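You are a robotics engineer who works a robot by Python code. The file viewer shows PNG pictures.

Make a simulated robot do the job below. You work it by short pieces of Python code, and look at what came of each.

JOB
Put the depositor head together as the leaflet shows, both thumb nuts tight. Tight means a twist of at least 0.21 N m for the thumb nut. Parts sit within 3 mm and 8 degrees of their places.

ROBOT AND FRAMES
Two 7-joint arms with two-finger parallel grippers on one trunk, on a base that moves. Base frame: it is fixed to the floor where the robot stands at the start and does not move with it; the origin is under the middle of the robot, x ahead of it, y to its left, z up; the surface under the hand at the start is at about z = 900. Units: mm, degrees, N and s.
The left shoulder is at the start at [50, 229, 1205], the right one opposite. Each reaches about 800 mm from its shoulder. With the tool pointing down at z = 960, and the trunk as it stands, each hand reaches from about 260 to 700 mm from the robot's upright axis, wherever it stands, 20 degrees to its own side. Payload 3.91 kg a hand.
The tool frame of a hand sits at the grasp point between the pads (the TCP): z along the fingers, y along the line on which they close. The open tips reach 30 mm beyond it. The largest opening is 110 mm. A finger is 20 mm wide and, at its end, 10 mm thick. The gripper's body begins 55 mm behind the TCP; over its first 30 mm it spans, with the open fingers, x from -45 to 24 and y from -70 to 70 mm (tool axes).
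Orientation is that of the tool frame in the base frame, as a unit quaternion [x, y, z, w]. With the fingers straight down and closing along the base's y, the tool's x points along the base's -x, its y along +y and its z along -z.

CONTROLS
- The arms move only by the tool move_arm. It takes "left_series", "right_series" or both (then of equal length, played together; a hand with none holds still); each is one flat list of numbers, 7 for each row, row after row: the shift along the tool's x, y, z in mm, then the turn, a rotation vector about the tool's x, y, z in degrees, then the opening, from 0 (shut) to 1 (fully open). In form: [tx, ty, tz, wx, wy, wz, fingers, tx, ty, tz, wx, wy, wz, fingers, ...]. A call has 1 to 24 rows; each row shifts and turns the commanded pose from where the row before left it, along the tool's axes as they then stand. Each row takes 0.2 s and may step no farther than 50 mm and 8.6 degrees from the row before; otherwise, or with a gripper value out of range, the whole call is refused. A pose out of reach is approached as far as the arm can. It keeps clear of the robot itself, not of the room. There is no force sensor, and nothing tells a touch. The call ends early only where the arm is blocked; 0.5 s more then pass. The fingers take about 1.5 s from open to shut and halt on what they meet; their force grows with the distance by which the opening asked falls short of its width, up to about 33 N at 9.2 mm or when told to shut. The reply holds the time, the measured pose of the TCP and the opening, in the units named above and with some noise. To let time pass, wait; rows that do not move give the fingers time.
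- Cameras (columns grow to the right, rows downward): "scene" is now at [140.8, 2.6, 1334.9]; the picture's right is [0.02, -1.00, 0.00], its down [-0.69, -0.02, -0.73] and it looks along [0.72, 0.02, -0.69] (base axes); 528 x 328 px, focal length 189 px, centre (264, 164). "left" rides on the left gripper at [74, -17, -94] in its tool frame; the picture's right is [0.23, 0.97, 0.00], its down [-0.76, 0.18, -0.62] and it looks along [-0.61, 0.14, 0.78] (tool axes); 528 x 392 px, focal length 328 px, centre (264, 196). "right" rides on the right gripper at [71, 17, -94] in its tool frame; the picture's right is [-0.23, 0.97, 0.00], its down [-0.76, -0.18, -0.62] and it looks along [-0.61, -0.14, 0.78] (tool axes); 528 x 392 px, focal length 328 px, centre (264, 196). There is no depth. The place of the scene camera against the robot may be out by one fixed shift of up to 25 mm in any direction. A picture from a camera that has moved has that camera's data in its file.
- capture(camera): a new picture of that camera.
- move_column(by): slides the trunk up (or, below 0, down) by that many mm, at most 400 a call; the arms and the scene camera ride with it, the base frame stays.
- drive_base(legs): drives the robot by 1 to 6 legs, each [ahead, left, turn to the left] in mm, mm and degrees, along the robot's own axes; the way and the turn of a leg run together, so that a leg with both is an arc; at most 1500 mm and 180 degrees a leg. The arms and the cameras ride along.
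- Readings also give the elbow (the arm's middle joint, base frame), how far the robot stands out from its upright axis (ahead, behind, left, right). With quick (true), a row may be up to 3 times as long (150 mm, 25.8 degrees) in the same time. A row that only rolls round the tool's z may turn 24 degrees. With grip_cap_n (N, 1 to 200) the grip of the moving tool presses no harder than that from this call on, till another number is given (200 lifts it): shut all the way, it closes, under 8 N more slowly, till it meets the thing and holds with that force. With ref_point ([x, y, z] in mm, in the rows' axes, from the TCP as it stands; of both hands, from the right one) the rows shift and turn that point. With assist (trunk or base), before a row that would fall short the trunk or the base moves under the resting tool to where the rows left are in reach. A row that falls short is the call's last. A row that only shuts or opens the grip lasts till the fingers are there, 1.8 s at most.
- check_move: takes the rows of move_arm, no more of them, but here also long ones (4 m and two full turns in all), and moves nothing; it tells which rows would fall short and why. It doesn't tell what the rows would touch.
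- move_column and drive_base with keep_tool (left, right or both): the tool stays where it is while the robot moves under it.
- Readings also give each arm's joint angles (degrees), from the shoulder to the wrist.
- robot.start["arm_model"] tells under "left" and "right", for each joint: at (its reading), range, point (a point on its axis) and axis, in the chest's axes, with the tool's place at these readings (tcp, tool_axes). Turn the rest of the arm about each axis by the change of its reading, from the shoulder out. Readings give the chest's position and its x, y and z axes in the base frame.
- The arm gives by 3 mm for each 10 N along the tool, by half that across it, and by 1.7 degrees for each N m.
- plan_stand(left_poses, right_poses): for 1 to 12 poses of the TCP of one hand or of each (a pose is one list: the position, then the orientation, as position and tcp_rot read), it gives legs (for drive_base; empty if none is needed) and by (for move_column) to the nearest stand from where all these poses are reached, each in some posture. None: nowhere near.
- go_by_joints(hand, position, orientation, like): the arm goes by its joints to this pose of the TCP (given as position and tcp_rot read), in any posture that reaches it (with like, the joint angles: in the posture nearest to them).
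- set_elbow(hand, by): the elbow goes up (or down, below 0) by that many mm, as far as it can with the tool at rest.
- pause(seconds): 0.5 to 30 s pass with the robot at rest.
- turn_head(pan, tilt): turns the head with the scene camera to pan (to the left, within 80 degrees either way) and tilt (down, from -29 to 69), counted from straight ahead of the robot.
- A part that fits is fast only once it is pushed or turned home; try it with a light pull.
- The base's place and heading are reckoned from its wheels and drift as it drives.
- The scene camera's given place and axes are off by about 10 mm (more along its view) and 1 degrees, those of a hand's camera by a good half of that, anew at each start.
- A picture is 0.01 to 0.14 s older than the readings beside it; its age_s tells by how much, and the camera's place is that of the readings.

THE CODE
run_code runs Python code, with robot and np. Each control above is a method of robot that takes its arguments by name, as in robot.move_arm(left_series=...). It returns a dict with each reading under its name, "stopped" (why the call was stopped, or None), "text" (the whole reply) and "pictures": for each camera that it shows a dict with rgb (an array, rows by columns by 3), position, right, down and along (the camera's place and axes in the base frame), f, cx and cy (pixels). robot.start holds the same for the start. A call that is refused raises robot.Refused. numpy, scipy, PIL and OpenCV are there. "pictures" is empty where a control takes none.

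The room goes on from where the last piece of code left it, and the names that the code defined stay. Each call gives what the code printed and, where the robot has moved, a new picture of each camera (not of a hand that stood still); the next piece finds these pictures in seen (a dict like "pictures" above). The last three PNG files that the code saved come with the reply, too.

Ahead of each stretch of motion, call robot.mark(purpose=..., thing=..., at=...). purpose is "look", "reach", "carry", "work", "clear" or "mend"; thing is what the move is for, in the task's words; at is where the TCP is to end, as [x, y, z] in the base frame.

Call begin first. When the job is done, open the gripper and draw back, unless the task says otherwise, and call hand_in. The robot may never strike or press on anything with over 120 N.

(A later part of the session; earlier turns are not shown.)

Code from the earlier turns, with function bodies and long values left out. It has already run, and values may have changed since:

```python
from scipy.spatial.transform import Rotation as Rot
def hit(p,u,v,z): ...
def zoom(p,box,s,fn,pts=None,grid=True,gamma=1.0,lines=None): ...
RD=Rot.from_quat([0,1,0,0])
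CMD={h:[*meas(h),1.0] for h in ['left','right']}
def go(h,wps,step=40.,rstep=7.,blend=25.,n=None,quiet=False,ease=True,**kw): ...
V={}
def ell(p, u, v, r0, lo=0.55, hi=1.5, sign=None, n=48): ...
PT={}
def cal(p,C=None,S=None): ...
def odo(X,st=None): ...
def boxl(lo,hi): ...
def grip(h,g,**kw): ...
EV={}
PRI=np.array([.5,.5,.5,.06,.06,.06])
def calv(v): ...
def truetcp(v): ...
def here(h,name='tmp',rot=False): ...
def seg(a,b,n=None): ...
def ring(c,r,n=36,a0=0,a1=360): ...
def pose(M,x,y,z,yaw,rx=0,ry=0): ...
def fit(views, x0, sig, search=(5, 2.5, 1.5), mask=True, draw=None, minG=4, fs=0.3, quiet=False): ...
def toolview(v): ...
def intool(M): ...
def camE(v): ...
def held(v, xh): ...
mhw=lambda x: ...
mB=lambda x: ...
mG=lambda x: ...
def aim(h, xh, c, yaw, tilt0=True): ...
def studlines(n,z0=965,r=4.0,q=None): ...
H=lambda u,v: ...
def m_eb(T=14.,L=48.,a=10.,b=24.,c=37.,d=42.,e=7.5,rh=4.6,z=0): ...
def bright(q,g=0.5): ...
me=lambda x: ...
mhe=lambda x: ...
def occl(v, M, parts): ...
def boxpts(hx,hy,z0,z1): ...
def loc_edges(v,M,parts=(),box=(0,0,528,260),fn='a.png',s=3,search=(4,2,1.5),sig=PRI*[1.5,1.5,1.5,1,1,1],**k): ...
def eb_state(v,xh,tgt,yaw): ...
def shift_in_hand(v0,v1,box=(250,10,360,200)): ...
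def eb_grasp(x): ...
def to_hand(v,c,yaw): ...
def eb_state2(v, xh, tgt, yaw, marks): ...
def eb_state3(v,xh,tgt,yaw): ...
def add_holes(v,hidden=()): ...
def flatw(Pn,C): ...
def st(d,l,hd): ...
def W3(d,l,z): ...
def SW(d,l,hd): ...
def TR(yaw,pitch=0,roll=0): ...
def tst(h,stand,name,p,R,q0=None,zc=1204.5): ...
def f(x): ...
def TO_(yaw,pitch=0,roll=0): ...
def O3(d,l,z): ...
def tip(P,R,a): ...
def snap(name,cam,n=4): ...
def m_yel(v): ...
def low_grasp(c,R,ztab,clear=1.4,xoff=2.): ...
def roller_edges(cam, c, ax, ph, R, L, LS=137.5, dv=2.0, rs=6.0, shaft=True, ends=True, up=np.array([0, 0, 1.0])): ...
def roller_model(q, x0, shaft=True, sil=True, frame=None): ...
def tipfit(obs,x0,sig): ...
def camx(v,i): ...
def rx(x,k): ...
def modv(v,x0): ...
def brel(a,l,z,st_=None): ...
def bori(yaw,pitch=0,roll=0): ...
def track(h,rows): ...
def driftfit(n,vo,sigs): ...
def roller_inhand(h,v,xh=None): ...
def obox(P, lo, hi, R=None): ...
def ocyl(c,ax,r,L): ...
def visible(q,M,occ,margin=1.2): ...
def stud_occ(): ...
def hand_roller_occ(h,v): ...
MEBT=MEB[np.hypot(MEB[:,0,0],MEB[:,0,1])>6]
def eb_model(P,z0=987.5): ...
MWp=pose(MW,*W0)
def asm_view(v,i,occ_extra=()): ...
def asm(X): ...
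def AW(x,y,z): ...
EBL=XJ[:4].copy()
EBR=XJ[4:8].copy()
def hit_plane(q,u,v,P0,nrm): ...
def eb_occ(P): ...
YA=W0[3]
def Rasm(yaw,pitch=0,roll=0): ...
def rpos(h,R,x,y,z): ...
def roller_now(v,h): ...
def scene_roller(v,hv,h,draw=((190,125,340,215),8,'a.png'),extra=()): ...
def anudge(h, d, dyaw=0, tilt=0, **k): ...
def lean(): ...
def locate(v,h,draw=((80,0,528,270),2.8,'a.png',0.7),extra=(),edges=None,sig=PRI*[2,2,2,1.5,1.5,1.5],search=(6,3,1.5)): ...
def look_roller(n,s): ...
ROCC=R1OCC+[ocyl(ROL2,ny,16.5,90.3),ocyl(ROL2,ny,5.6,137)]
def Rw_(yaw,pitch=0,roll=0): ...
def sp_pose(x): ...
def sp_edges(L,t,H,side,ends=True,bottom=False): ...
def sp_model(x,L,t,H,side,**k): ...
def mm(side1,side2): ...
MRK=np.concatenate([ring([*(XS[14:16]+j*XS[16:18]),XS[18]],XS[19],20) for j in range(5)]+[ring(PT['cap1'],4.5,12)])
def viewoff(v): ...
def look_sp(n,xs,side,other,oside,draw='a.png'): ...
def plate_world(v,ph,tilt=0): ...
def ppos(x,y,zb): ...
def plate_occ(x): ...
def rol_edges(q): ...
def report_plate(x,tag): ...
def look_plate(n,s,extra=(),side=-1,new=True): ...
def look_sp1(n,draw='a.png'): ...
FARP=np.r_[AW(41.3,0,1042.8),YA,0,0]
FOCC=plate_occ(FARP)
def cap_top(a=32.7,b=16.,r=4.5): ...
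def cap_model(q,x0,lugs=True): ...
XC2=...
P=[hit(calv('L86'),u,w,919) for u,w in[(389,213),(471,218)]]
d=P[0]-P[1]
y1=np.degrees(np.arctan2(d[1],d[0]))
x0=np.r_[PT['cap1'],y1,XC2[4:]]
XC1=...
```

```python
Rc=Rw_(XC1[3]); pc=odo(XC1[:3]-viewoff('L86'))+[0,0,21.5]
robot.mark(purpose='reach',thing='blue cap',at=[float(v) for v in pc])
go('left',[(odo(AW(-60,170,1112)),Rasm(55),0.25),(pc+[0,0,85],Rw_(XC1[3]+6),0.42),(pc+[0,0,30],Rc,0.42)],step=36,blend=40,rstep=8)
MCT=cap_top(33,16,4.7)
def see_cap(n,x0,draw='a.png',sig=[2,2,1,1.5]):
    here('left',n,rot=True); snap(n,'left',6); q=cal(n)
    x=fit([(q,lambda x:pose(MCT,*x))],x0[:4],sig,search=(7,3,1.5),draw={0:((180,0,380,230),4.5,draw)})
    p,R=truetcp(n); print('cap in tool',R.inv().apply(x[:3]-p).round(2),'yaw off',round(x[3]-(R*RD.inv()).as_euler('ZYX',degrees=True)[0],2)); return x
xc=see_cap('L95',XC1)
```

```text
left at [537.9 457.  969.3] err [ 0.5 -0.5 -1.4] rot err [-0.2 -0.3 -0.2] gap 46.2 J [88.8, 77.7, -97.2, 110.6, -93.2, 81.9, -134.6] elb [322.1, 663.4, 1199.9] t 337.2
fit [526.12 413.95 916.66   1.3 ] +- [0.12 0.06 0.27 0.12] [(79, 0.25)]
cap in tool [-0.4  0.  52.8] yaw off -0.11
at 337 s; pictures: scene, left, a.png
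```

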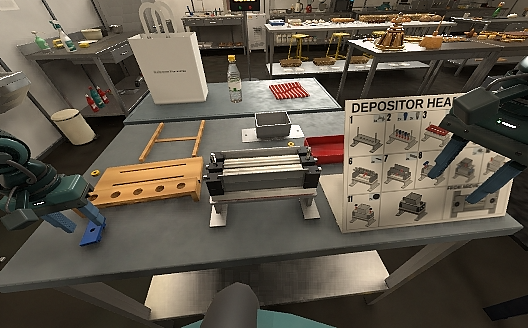

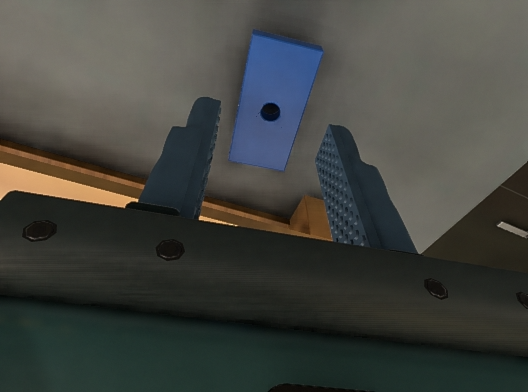

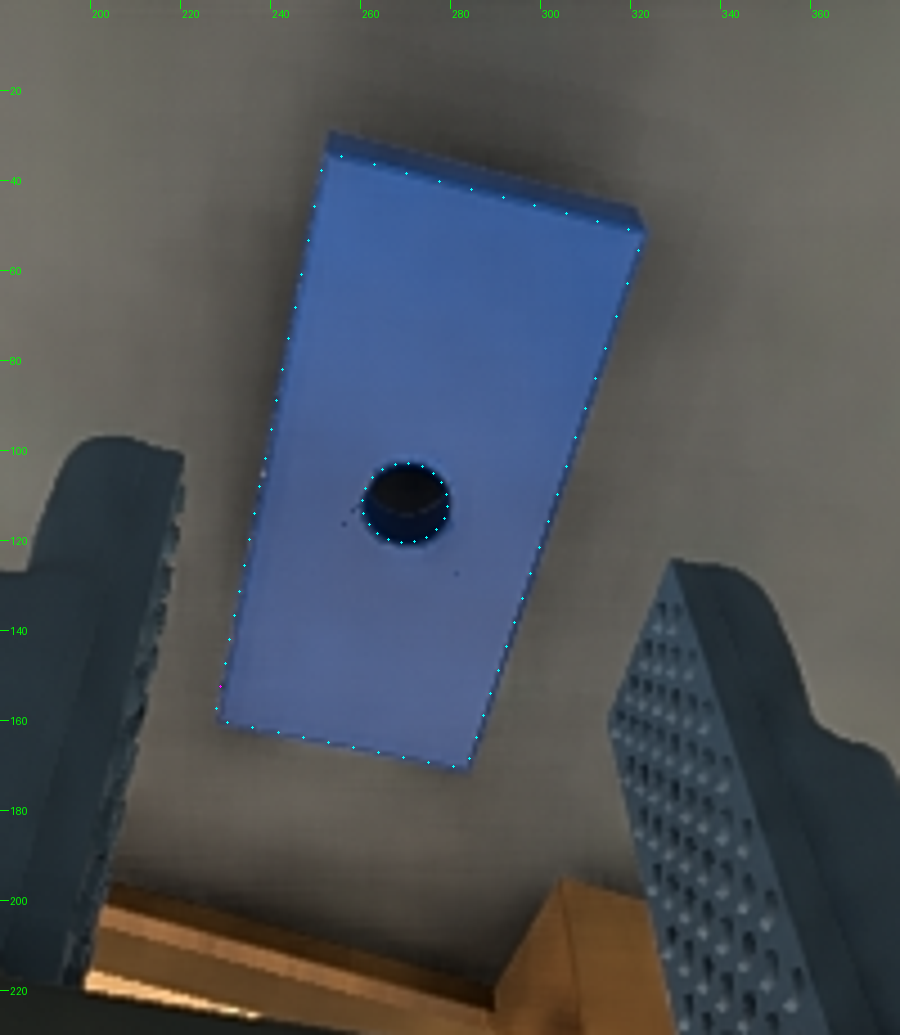

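```python
c,R=CMD['left'][:2]
go('left',[(c+R.apply([0.4,0,29.3]),R,0.40)],step=12,quiet=True)
here('left','L96',rot=True); snap('L96','left',6)
def capm(x): return pose(cap_top(x[4],x[5],x[6]),*x[:4])
X=fit([(camx('L95',7),capm),(camx('L96',13),capm)],np.r_[XC1[:4],32.7,15.9,4.7,np.zeros(12)],np.r_[2,2,1,1,1,.5,.3,PRI,PRI],search=(6,3,1.5),draw={1:((180,0,380,230),4.5,'a.png')})
EV['L96']=X[13:].copy(); p,R=truetcp('L96'); print(R.inv().apply(X[:3]-p))
```

```text
fit [524.58 413.88 918.7    1.43  32.59  15.69   4.85   0.28  -0.43  -0.3    0.01   0.01   0.    -0.23   0.48   0.28  -0.02  -0.     0.  ] +- [0.58 0.39 0.89 0.09 0.23 0.11 0.06 0.36 0.38 0.4  0.06 0.06 0.06 0.36 0.36 0.37 0.06 0.06 0.06] [(80, 0.23), (78, 0.19)]
[ 1.  -1.  20.4]
at 338 s; pictures: scene, left, a.png
```

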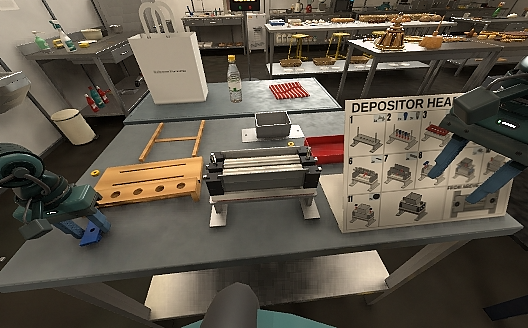

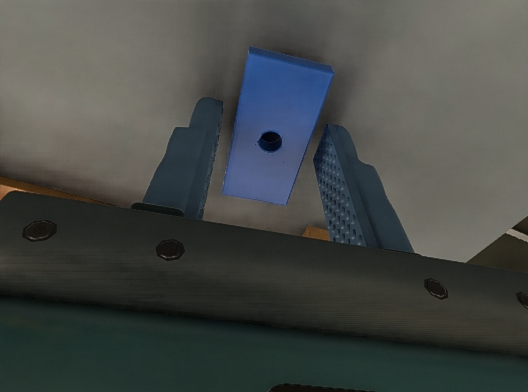

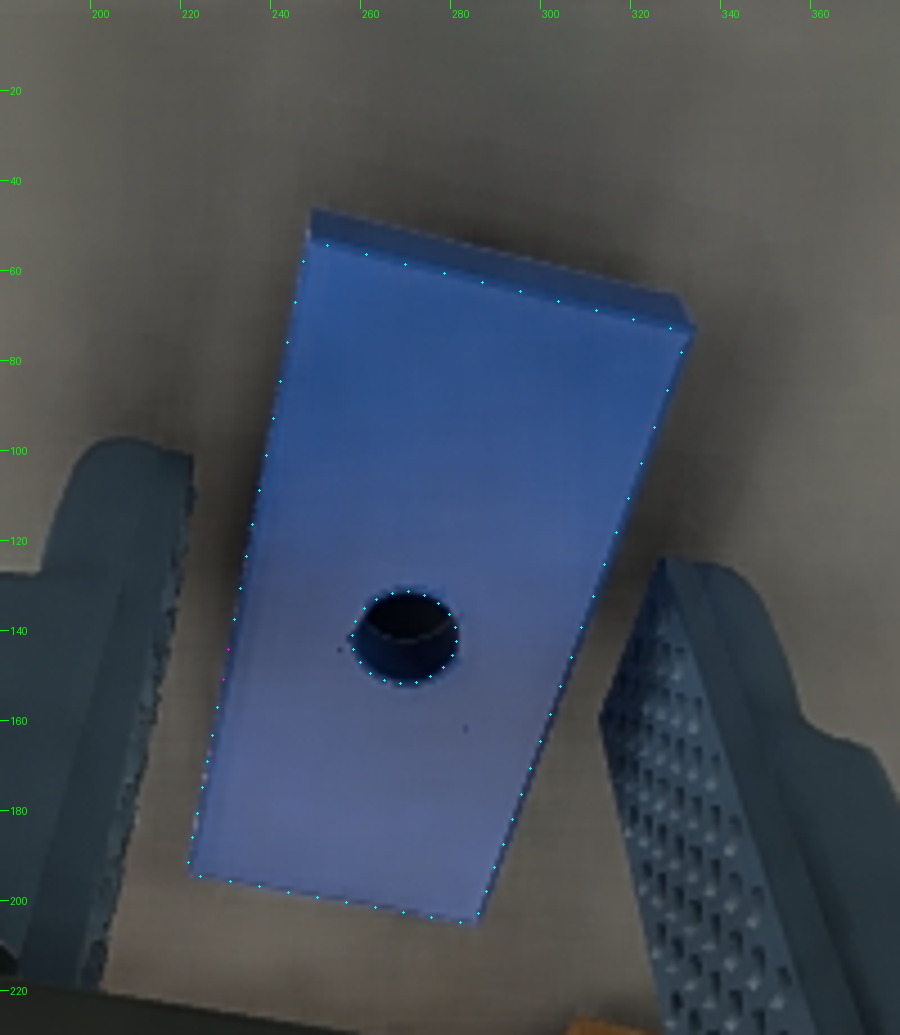

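```python
MCT=cap_top(32.6,15.7,4.85)
grip('left',0.0)
here('left','L97',rot=True); snap('L97','left',8)
def inhand(v,M,x0,sig,draw=((180,0,380,230),4.5,'a.png')):
    q=toolview(v); return fit([(q,lambda x:intool(pose(M,*x)))],x0,sig,search=(5,2.5,1.5),draw={0:draw},mask=True)
xh=inhand('L97',MCT,[-1,0,-20.4,0,0,0],[2,2,.5,1,.3,.3]); print(xh)
```

```text
gap 31.1 t 339.2
fit [ -1.01  -0.46 -20.56   0.04   0.02   0.24] +- [0.11 0.07 0.24 0.13 0.28 0.21] [(54, 0.2)]
[ -1.   -0.5 -20.6   0.    0.    0.2]
at 339 s; pictures: scene, left, a.png
```

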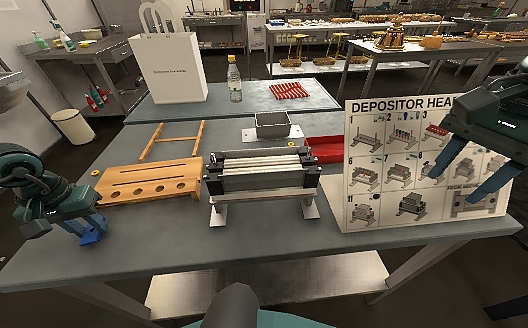

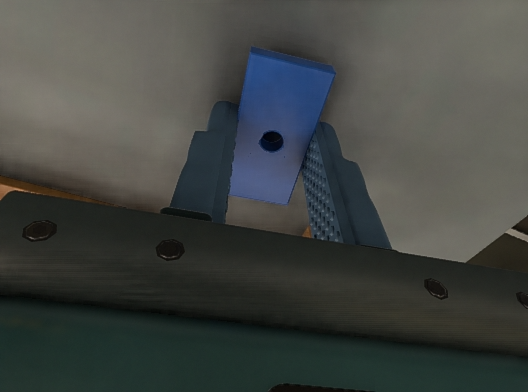

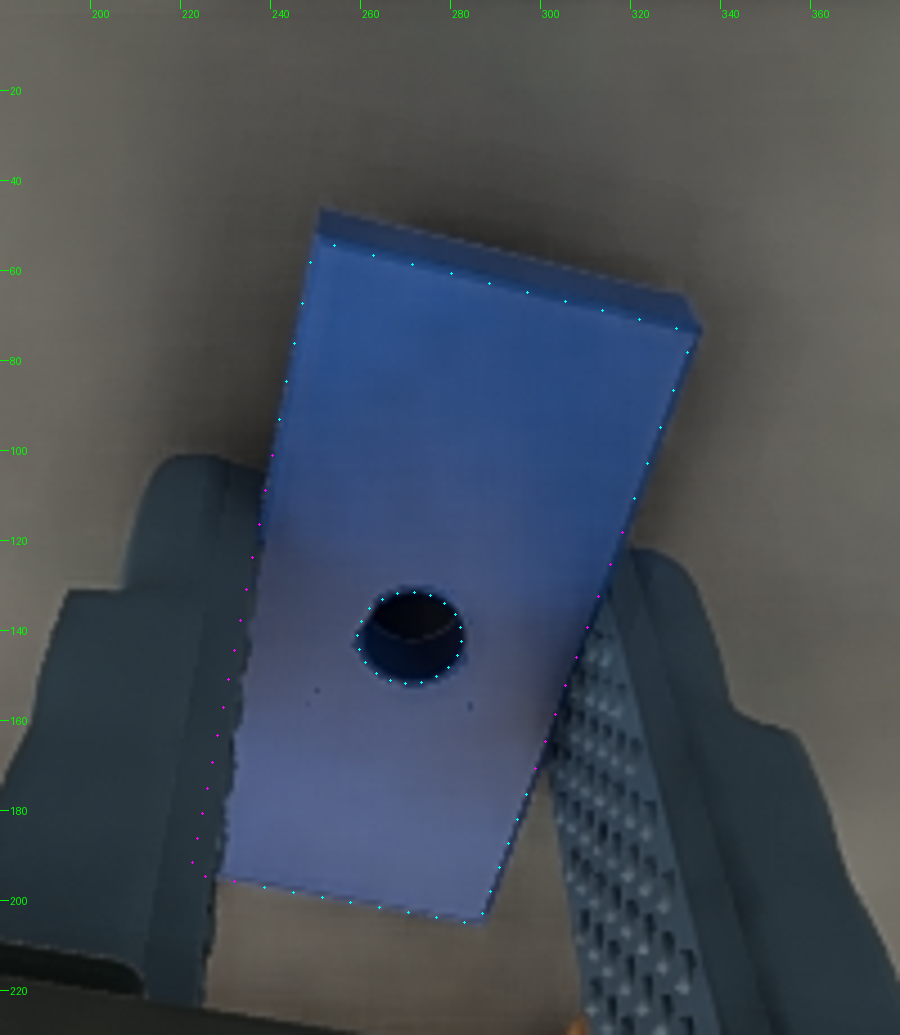

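```python
SLa=np.array([0.5,108.15]); SRa=np.array([0.1,-107.5])
def tgt(xh,xy,z,yaw): return aim('left',xh,AW(xy[0],xy[1],z),yaw)
yawL=EBL[3]
p_,R_=tgt(xh,SLa,1042.6,yawL)
robot.mark(purpose='carry',thing='blue cap',at=[float(v) for v in p_])
c,R=CMD['left'][:2]
wp=[(c+[0,0,75],R,0),(tgt(xh,(-15,190),1106,yawL)[0],R_,0),(tgt(xh,SLa,1108,yawL)[0],R_,0),(tgt(xh,SLa,1086,yawL)[0],R_,0)]
go('left',wp,step=30,blend=25)
NEARP=np.r_[AW(-41.2,0,1042.6),YA-0.15,0,0]
def box_edges(P,lo,hi): return pose(np.concatenate([seg(a,b) for a,b in boxl(lo,hi)]),*P)
def head_model(extra_occ=(),extra_edges=()):
    occ=eb_occ(EBL)+eb_occ(EBR)+stud_occ()+ROCC+plate_occ(FARP)+plate_occ(NEARP)+list(extra_occ)
    E=[MWp,eb_model(EBL),eb_model(EBR)]+list(extra_edges)
    return np.concatenate(E),occ
def held_occ(v,xh,lo,hi): c,R=held(v,xh); return [obox(c,lo,hi,R)]
def look_held(n,xh,lo,hi,target,draw=((100,0,528,260),2.9,'a.png',0.6),occ2=(),edges2=(),new=True):
    if new: here('left',n,rot=True); snap(n,'left',6)
    EV.pop(n,None); M,occ=head_model(held_occ(n,xh,lo,hi)+list(occ2),list(edges2)); M=M[visible(cal(n),M,occ)]
    EV[n]=fit([(camE(n),lambda x:M)],np.zeros(6),PRI*[2,2,2,1.5,1.5,1.5],search=(5,2.5,1.5),minG=3,draw={0:draw})
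    c,R=held(n,xh); e=R.as_euler('ZYX',degrees=True); a=asm(c); print('held asm',a.round(2),'off',(a[:2]-target).round(2),'yaw',round(e[0]-YA,2),'tilt',e[1:].round(2),lean()); return a,e
CAPBOX=([-33,-16,-19],[33,16,0])
look_held('L98',xh,*CAPBOX,SLa,edges2=[ring(PT['nut1'],4.1,24),MRK])
```

```text
left at [ 527.7  147.4 1106.3] err [ 1.   0.5 -0.3] rot err [0.1 0.5 0.1] gap 31.1 J [104.1, 25.8, -91.8, 92.3, -77.0, 94.0, -113.8] elb [465.7, 438.9, 1272.7] t 342.8
fit [1.32 0.36 0.3  0.02 0.01 0.04] +- [0.2  0.35 0.34 0.07 0.05 0.06] [(76, 0.11)]
held asm [   1.8  110.1 1085.8] off [1.3 2. ] yaw -0.18 tilt [0.4 0.1] ([0.1, 0.0], 1203.3)
at 343 s; pictures: scene, left, a.png
```

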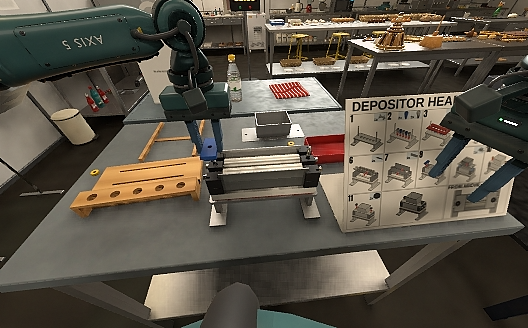

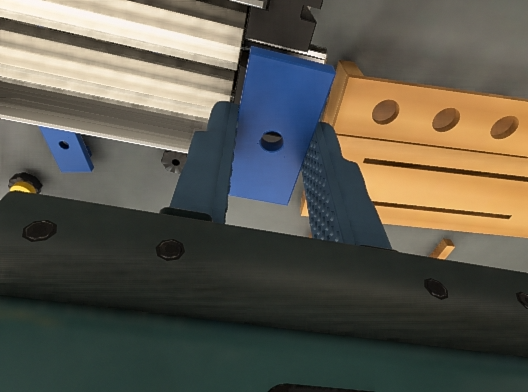

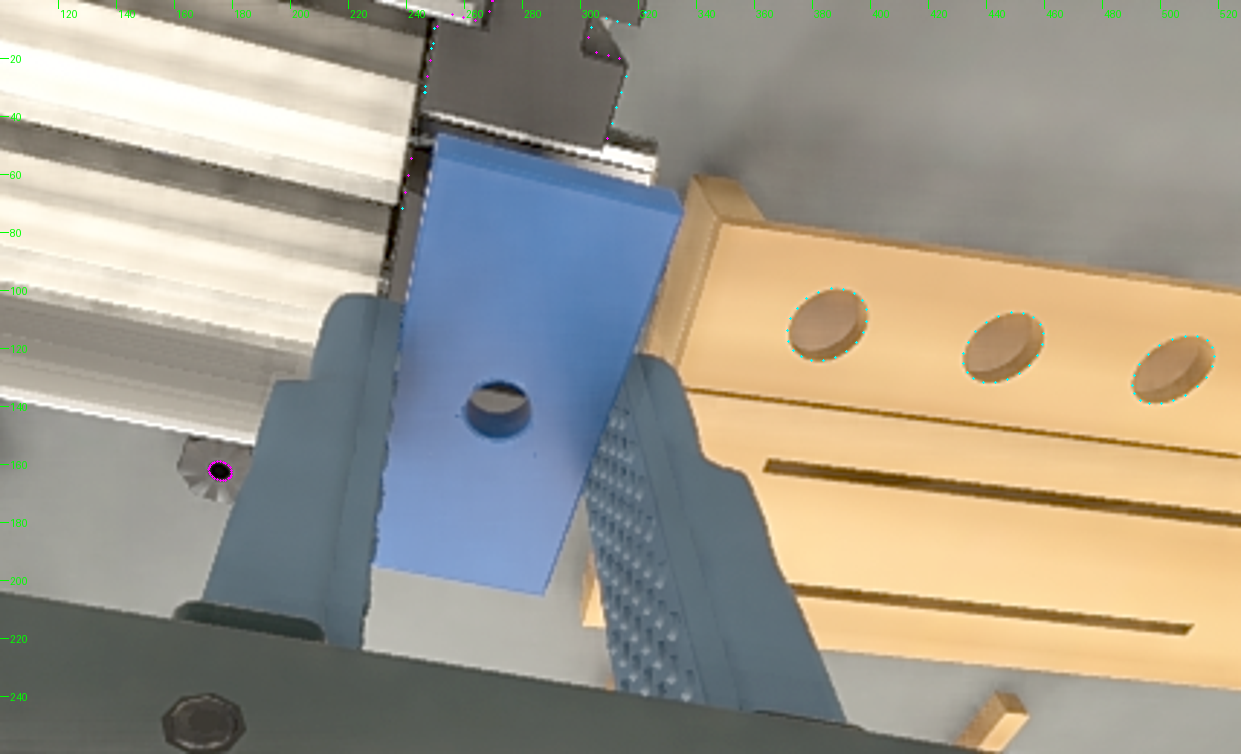

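```python
E2=[ring(PT['nut1'],4.1,24),MRK,pose(MCT,*XC2[:4])]
anudge('left',[-0.9,-1.4,-7.3],n=4)
a,e=look_held('L99',xh,*CAPBOX,SLa,edges2=E2,draw=((20,0,528,260),2.5,'a.png',0.6))
```

```text
fit [ 1.33  0.57  0.36  0.03 -0.04  0.03] +- [0.15 0.24 0.1  0.05 0.02 0.02] [(133, 0.19)]
held asm [   0.5  107.7 1078.5] off [-0.  -0.5] yaw -0.17 tilt [0.4 0.1] ([0.1, 0.0], 1203.3)
at 344 s; pictures: scene, left, a.png
```

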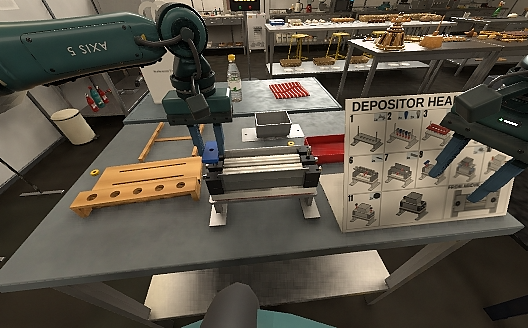

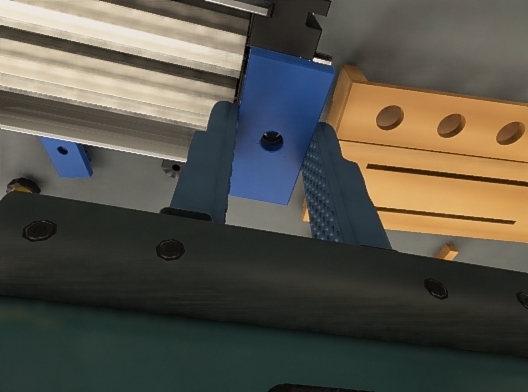

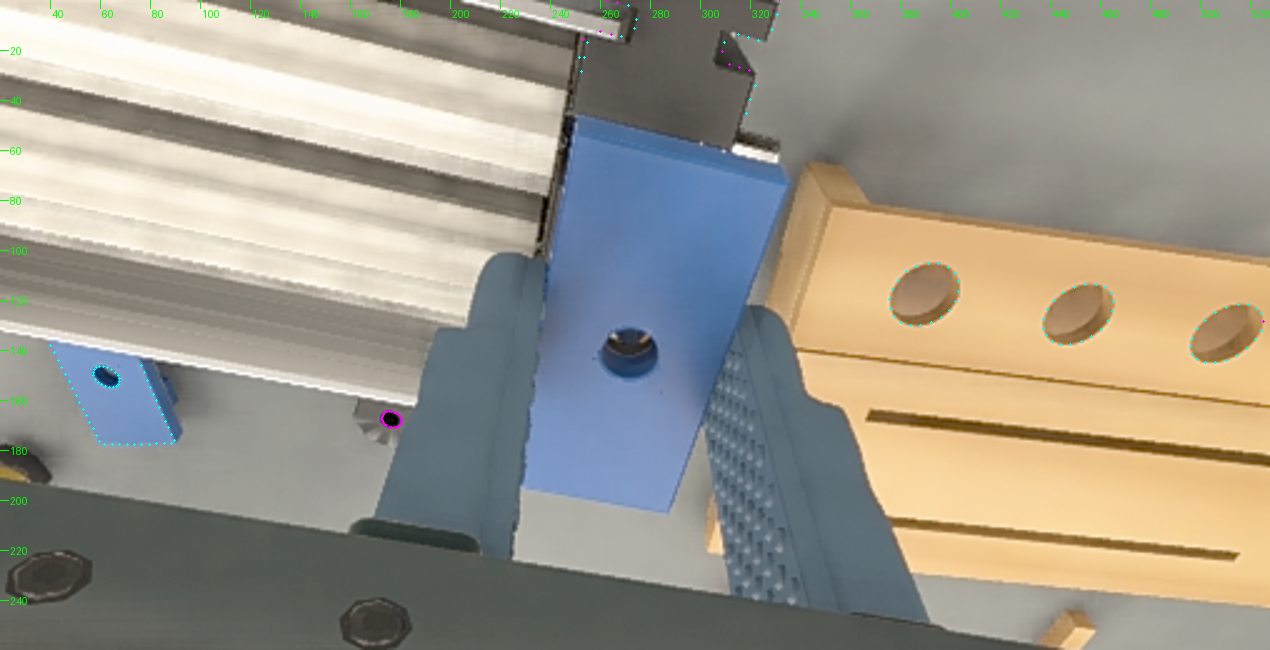

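```python
anudge('left',[0,0.2,-12],n=5)
a,e=look_held('L100',xh,*CAPBOX,SLa,edges2=E2,draw=((200,0,360,210),5,'a.png',0.6)); print(shift_in_hand('L99','L100',(245,60,315,125)))
```

```text
fit [ 0.5   0.72 -0.61  0.04 -0.05  0.02] +- [0.17 0.22 0.11 0.05 0.03 0.02] [(118, 0.19)]
held asm [   1.   107.  1067.7] off [ 0.5 -1.1] yaw -0.18 tilt [0.4 0.1] ([0.0, 0.0], 1203.3)
((-0.03709153793410991, 0.18217785763408756), 0.9594851426872206)
at 345 s; pictures: scene, left, a.png
```

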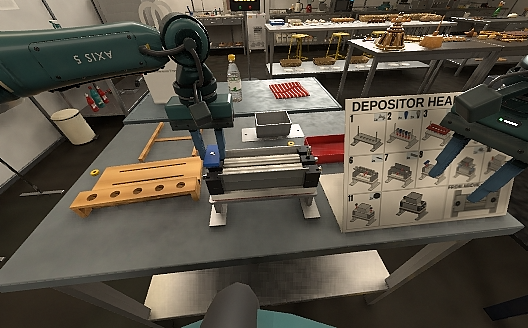

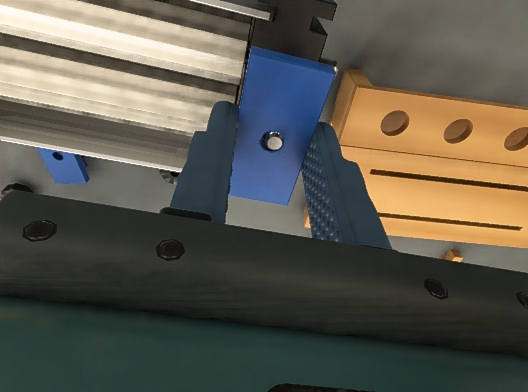

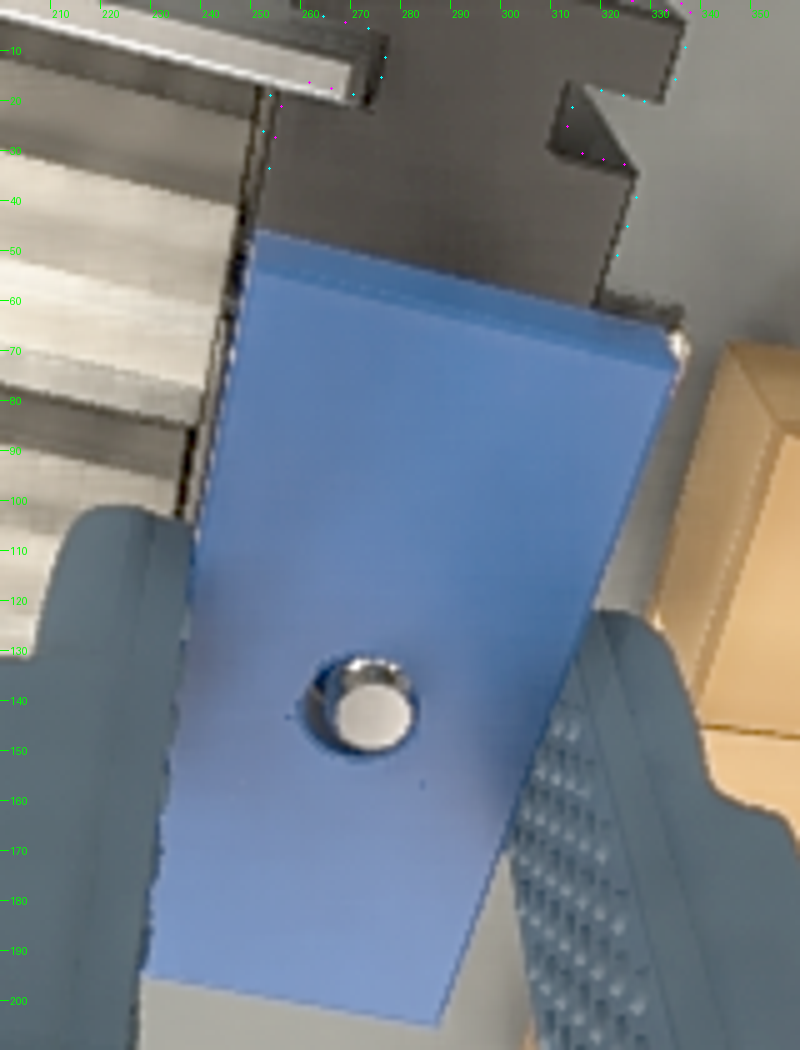

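```python
anudge('left',[-0.4,0.7,-17.5],n=6)
a,e=look_held('L101',xh,*CAPBOX,SLa,edges2=E2,draw=((200,0,360,210),5,'a.png',0.6)); print(shift_in_hand('L99','L101',(245,60,315,125)))
```

```text
fit [ 0.94 -0.28 -0.28  0.01  0.02  0.02] +- [0.18 0.22 0.12 0.05 0.03 0.02] [(89, 0.13)]
held asm [   1.   106.9 1055.1] off [ 0.5 -1.2] yaw -0.14 tilt [0.1 0.1] ([-0.8, 0.2], 1203.5)
((-0.02325723221174769, -0.11033293793727239), 0.9308547206498958)
at 347 s; pictures: scene, left, a.png
```

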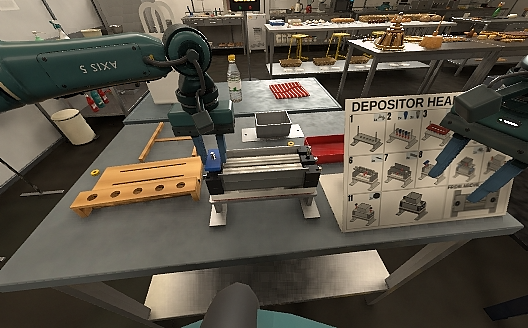

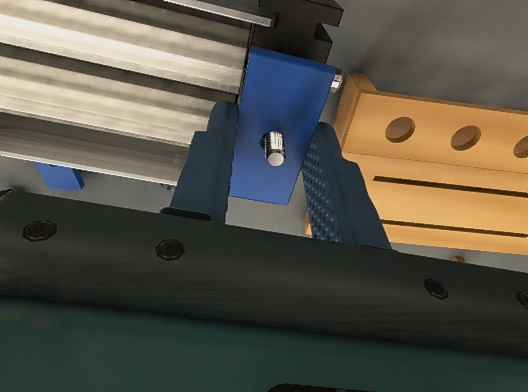

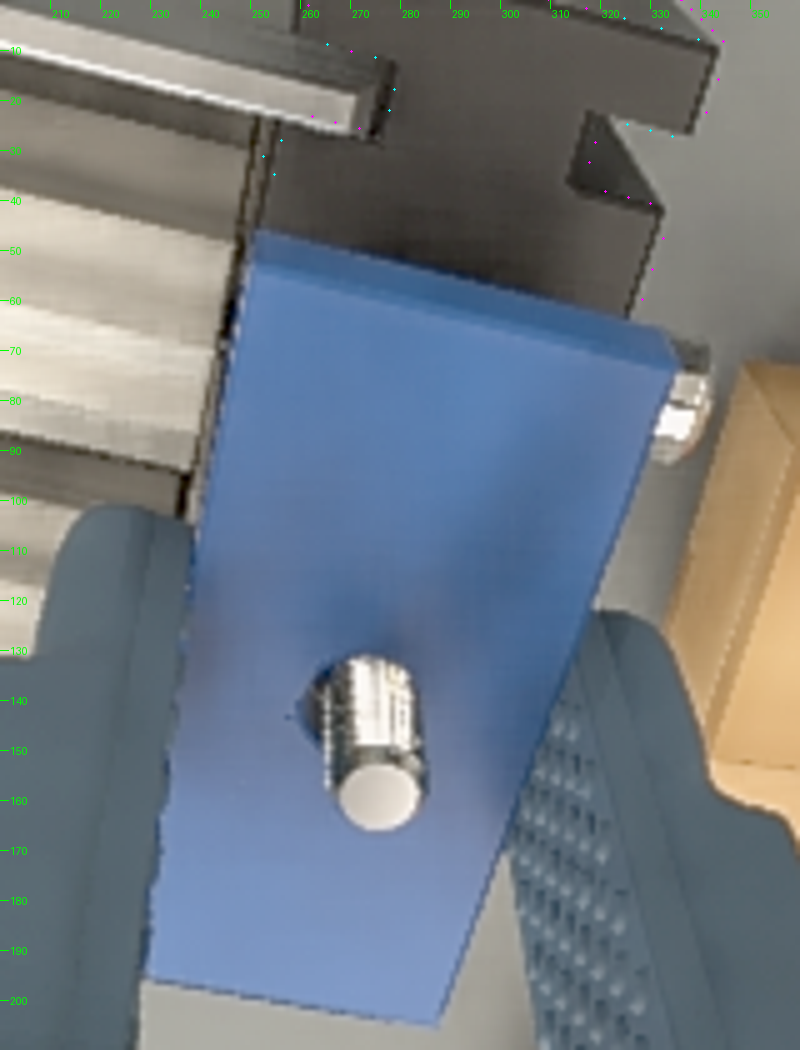

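```python
def blockfit(v,P,xh,draw='a.png'):
    q=calv(v); occ=held_occ(v,xh,*CAPBOX)+plate_occ(NEARP)+eb_occ(P)
    M0=pose(MEBT,*P); ok=visible(q,M0,occ,margin=0.3)
    x=fit([(q,lambda x:pose(MEBT,*x)[ok])],P,[1,1,.2,.4],search=(3,2,1.5),minG=2,draw={0:((240,0,360,90),10,draw,0.6)}); print(v,'block asm',asm(x[:3]).round(2),'yaw',round(x[3]-YA,2)); return x
for v in('L99','L100','L101'): blockfit(v,EBL,xh,'a.png' if v=='L101' else 'b.png')
for v,u,w in(('L100',274.7,143),('L101',275.8,159)):
    c_,ax_,e_=ell(V[v],u,w,7.5); print(c_,ax_,asm(hit(calv(v),*c_,1068.4)).round(2))
```

```text
fit [ 532.66  103.64 1035.3   -11.33] +- [0.12 0.19 0.2  0.29] [(16, 0.18)]
L99 block asm [   0.4  107.8 1035.3] yaw -0.13
fit [ 532.67  103.64 1035.29  -11.33] +- [0.09 0.18 0.2  0.25] [(13, 0.12)]
L100 block asm [   0.4  107.8 1035.3] yaw -0.13
fit [ 532.49  103.47 1035.35  -11.22] +- [0.08 0.17 0.2  0.22] [(18, 0.18)]
L101 block asm [   0.3  107.6 1035.3] yaw -0.02
[274.7 143.3] [7.4 6.4] [   0.9  108.5 1068.4]
[275.9 159.4] [7.8 6.6] [   0.6  108.4 1068.4]
at 347 s; pictures: b.png, a.png
```

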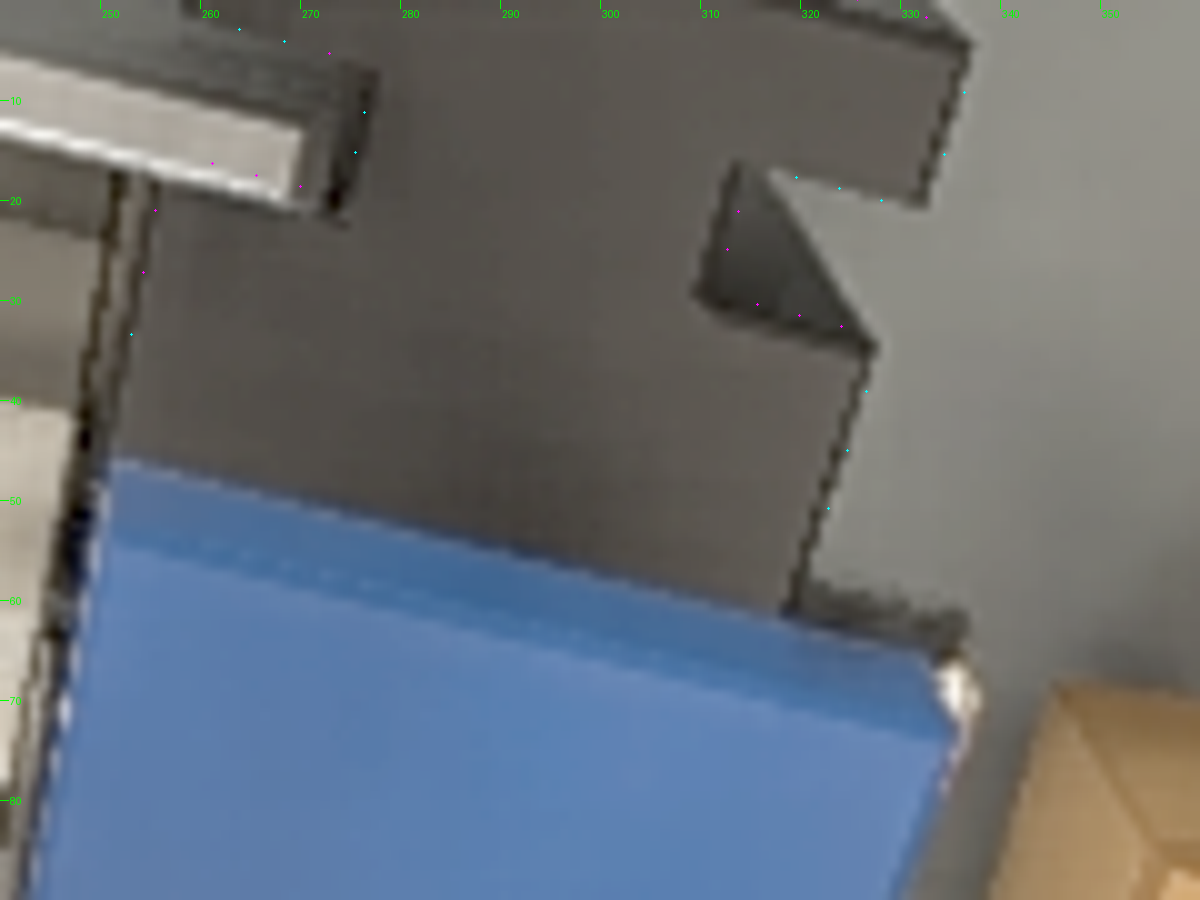

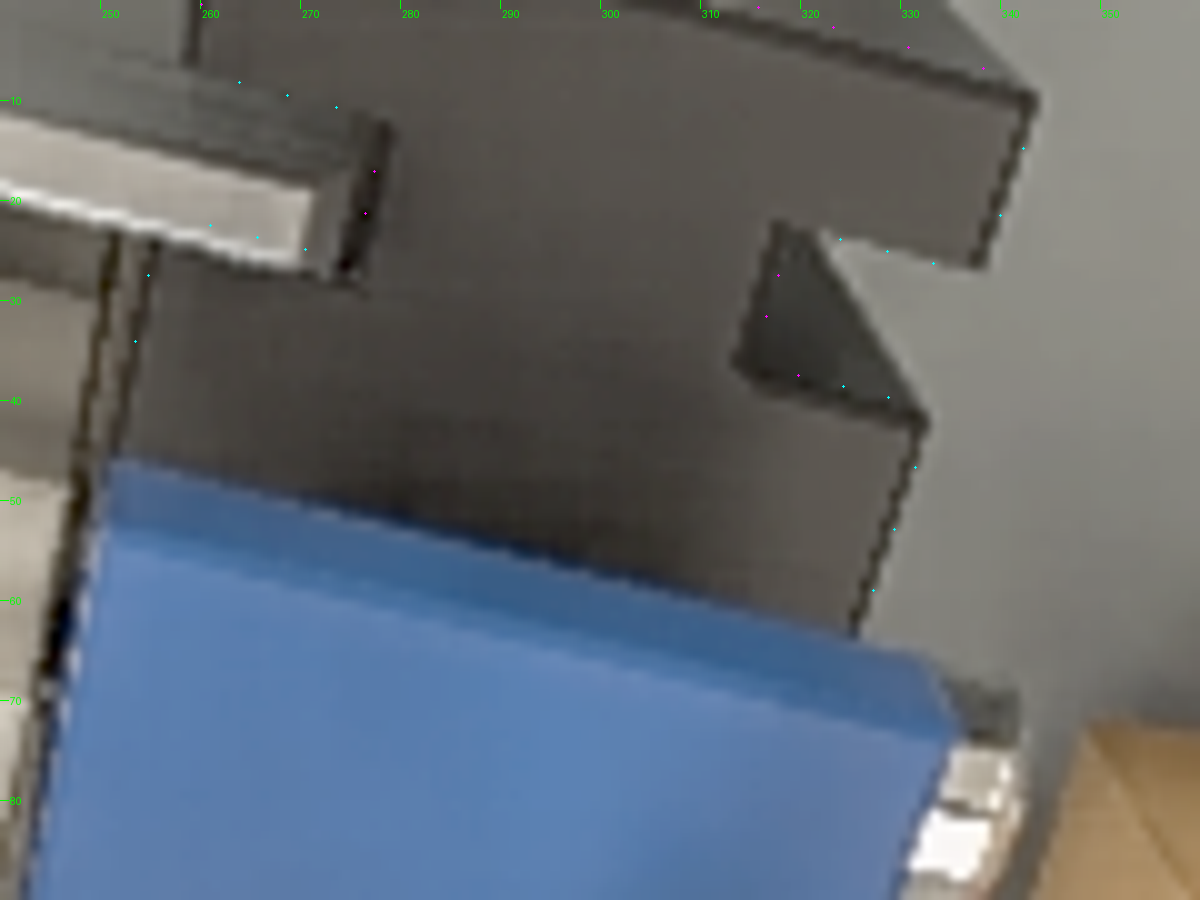

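```python
EBL=np.r_[AW(0.35,107.7,1035.3),YA-0.1]
anudge('left',[-0.9,1.0,3.0],n=3)
a,e=look_held('L102',xh,*CAPBOX,SLa,edges2=E2,draw=((200,0,360,210),5,'a.png',0.6)); print(shift_in_hand('L99','L102',(245,60,315,125)))
```

```text
fit [ 0.76 -0.39 -0.16 -0.03 -0.05 -0.05] +- [0.17 0.21 0.13 0.05 0.03 0.02] [(93, 0.18)]
held asm [   0.8  107.  1055.1] off [ 0.3 -1.1] yaw -0.15 tilt [-0.1 -0.1] ([-0.1, -0.3], 1203.4)
((0.0009556406066266732, -0.012539387357250575), 0.9713190889652864)
at 347 s; pictures: scene, a.png
```

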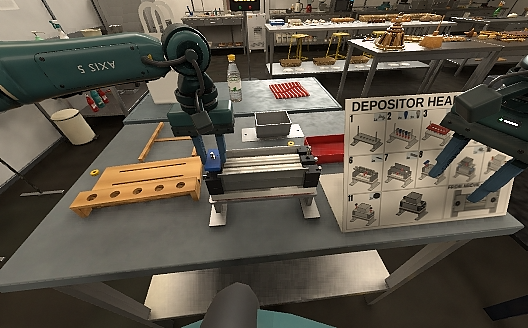

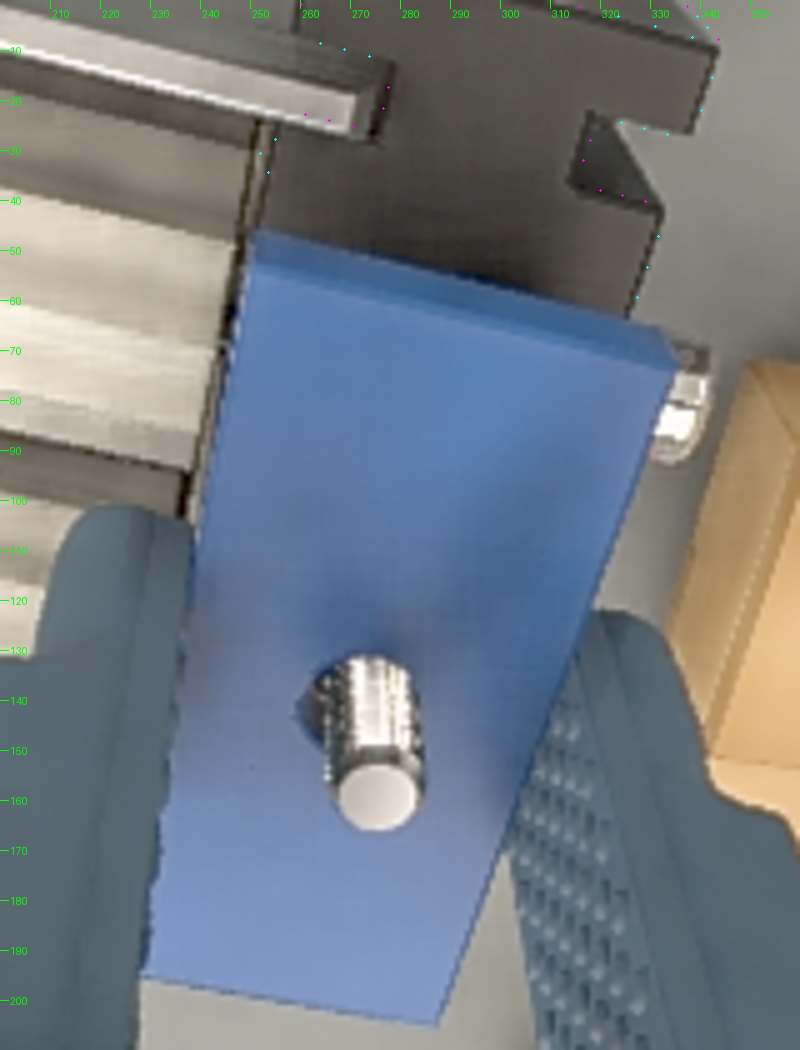

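```python
anudge('left',[-0.2,0.3,2.8],n=2)
a,e=look_held('L103',xh,*CAPBOX,SLa,edges2=E2,draw=((200,0,360,210),5,'a.png',0.6)); print(shift_in_hand('L99','L103',(245,60,315,125)))
```

```text
fit [ 1.63 -0.59  0.17 -0.11 -0.07 -0.05] +- [0.16 0.19 0.13 0.04 0.03 0.03] [(100, 0.15)]
held asm [  -0.6  108.3 1054.2] off [-1.1  0.2] yaw -0.17 tilt [0.1 0.1] ([0.5, -0.1], 1202.5)
((-0.11134876863070531, 0.026014644510162555), 0.8660115792795464)
at 348 s; pictures: scene, a.png
```

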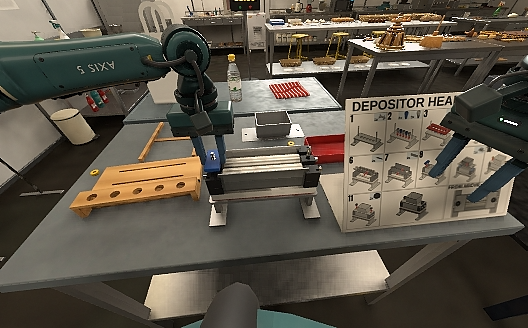

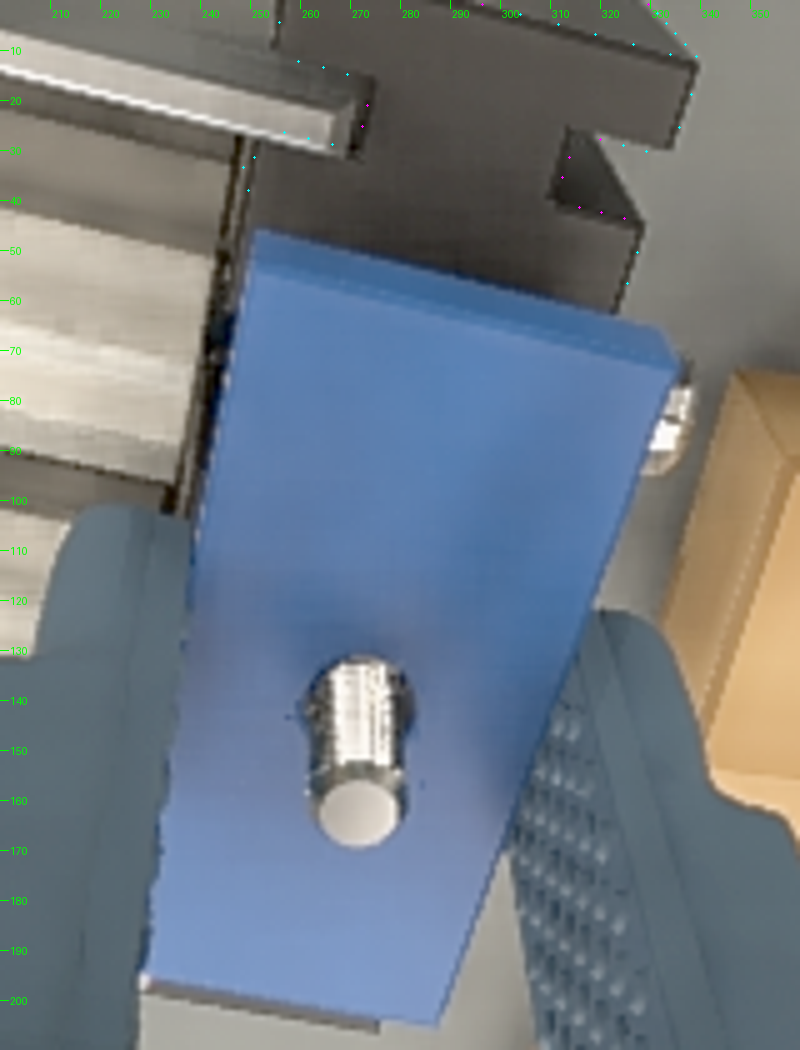

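```python
anudge('left',[0.3,0,-11.3],n=6)
a,e=look_held('L104',xh,*CAPBOX,SLa,edges2=E2,draw=((200,0,360,210),5,'a.png',0.6)); print(shift_in_hand('L99','L104',(245,60,315,125)))
```

```text
fit [ 0.81 -0.13 -0.61  0.03 -0.08  0.09] +- [0.14 0.22 0.14 0.07 0.03 0.05] [(89, 0.17)]
held asm [  -0.5  107.8 1046.7] off [-1.  -0.4] yaw -0.26 tilt [0.2 0. ] ([-0.3, 0.1], 1203.6)
((-0.15718826684415887, 0.033054836299101), 0.8402278169437691)
at 350 s; pictures: scene, left, a.png
```

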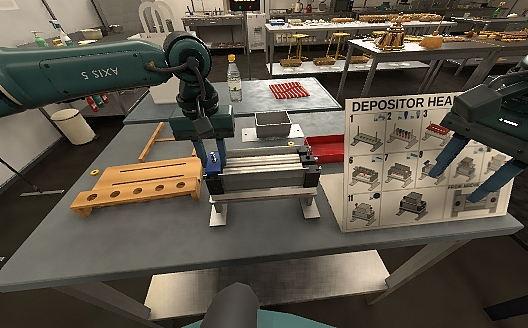

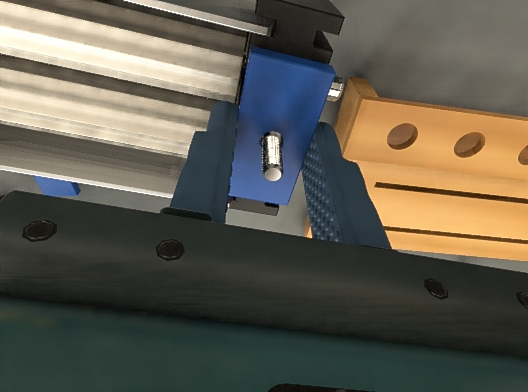

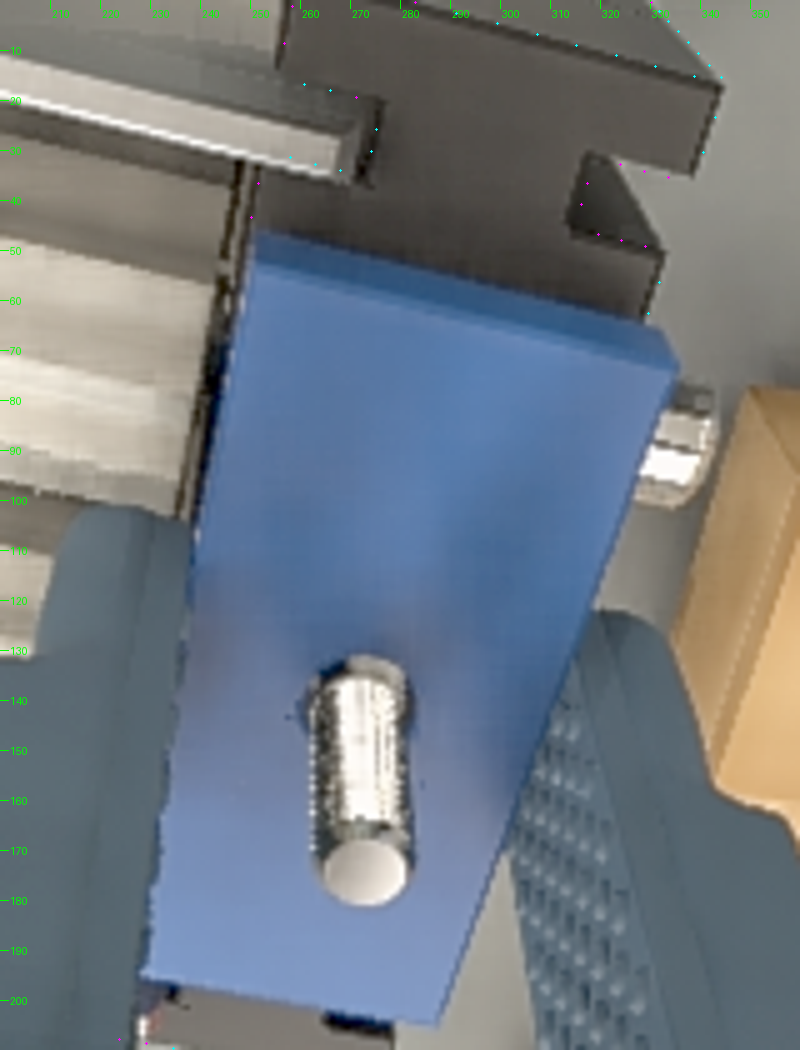

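```python
anudge('left',[0.6,0.2,-4.5],n=4)
a,e=look_held('L105',xh,*CAPBOX,SLa,edges2=E2,draw=((200,0,360,210),5,'a.png',0.6)); print(shift_in_hand('L99','L105',(245,60,315,125)))
```

```text
fit [ 1.05 -0.32 -0.23  0.03 -0.09  0.03] +- [0.12 0.22 0.14 0.07 0.03 0.05] [(91, 0.2)]
held asm [  -0.5  107.9 1046.4] off [-1.  -0.2] yaw -0.29 tilt [ 0.1 -0.4] ([-1.2, 0.2], 1204.4)
((-0.069302770522782, -0.11794147831245994), 0.9342485416082689)
at 351 s; pictures: scene, a.png
```

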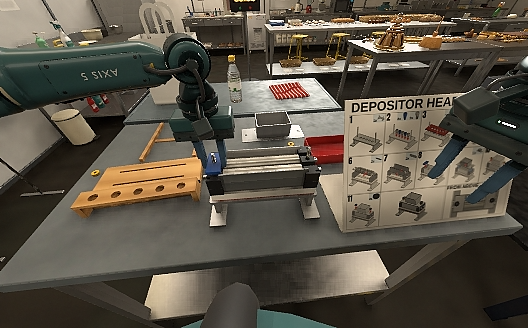

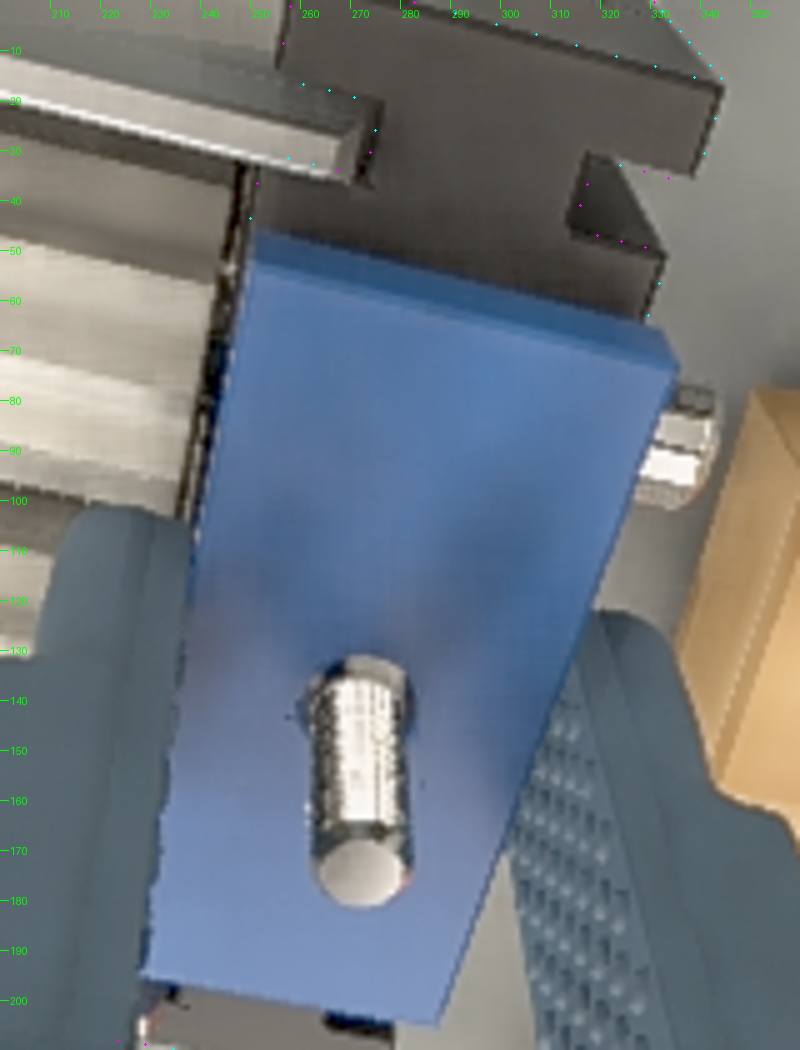

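```python
zoom(calv('L105'),(250,120,295,190),14,'a.png',gamma=0.7)
zs=[1035.4,1039.5,1043,1047,1068.4]
zoom(calv('R58'),(445,30,505,78),18,'b.png',gamma=0.6,lines=[np.array([[*(PT['sLtop'][:2]+4*np.array([np.cos(t),np.sin(t)])),z] for t in np.linspace(0,6.3,24)]) for z in (1035.4,1043,1068.4)])
snap('S43','scene',10); zoom(cal('S43'),(195,135,245,195),16,'c.png',gamma=0.7)
```

```text
at 351 s; pictures: a.png, b.png, c.png
```

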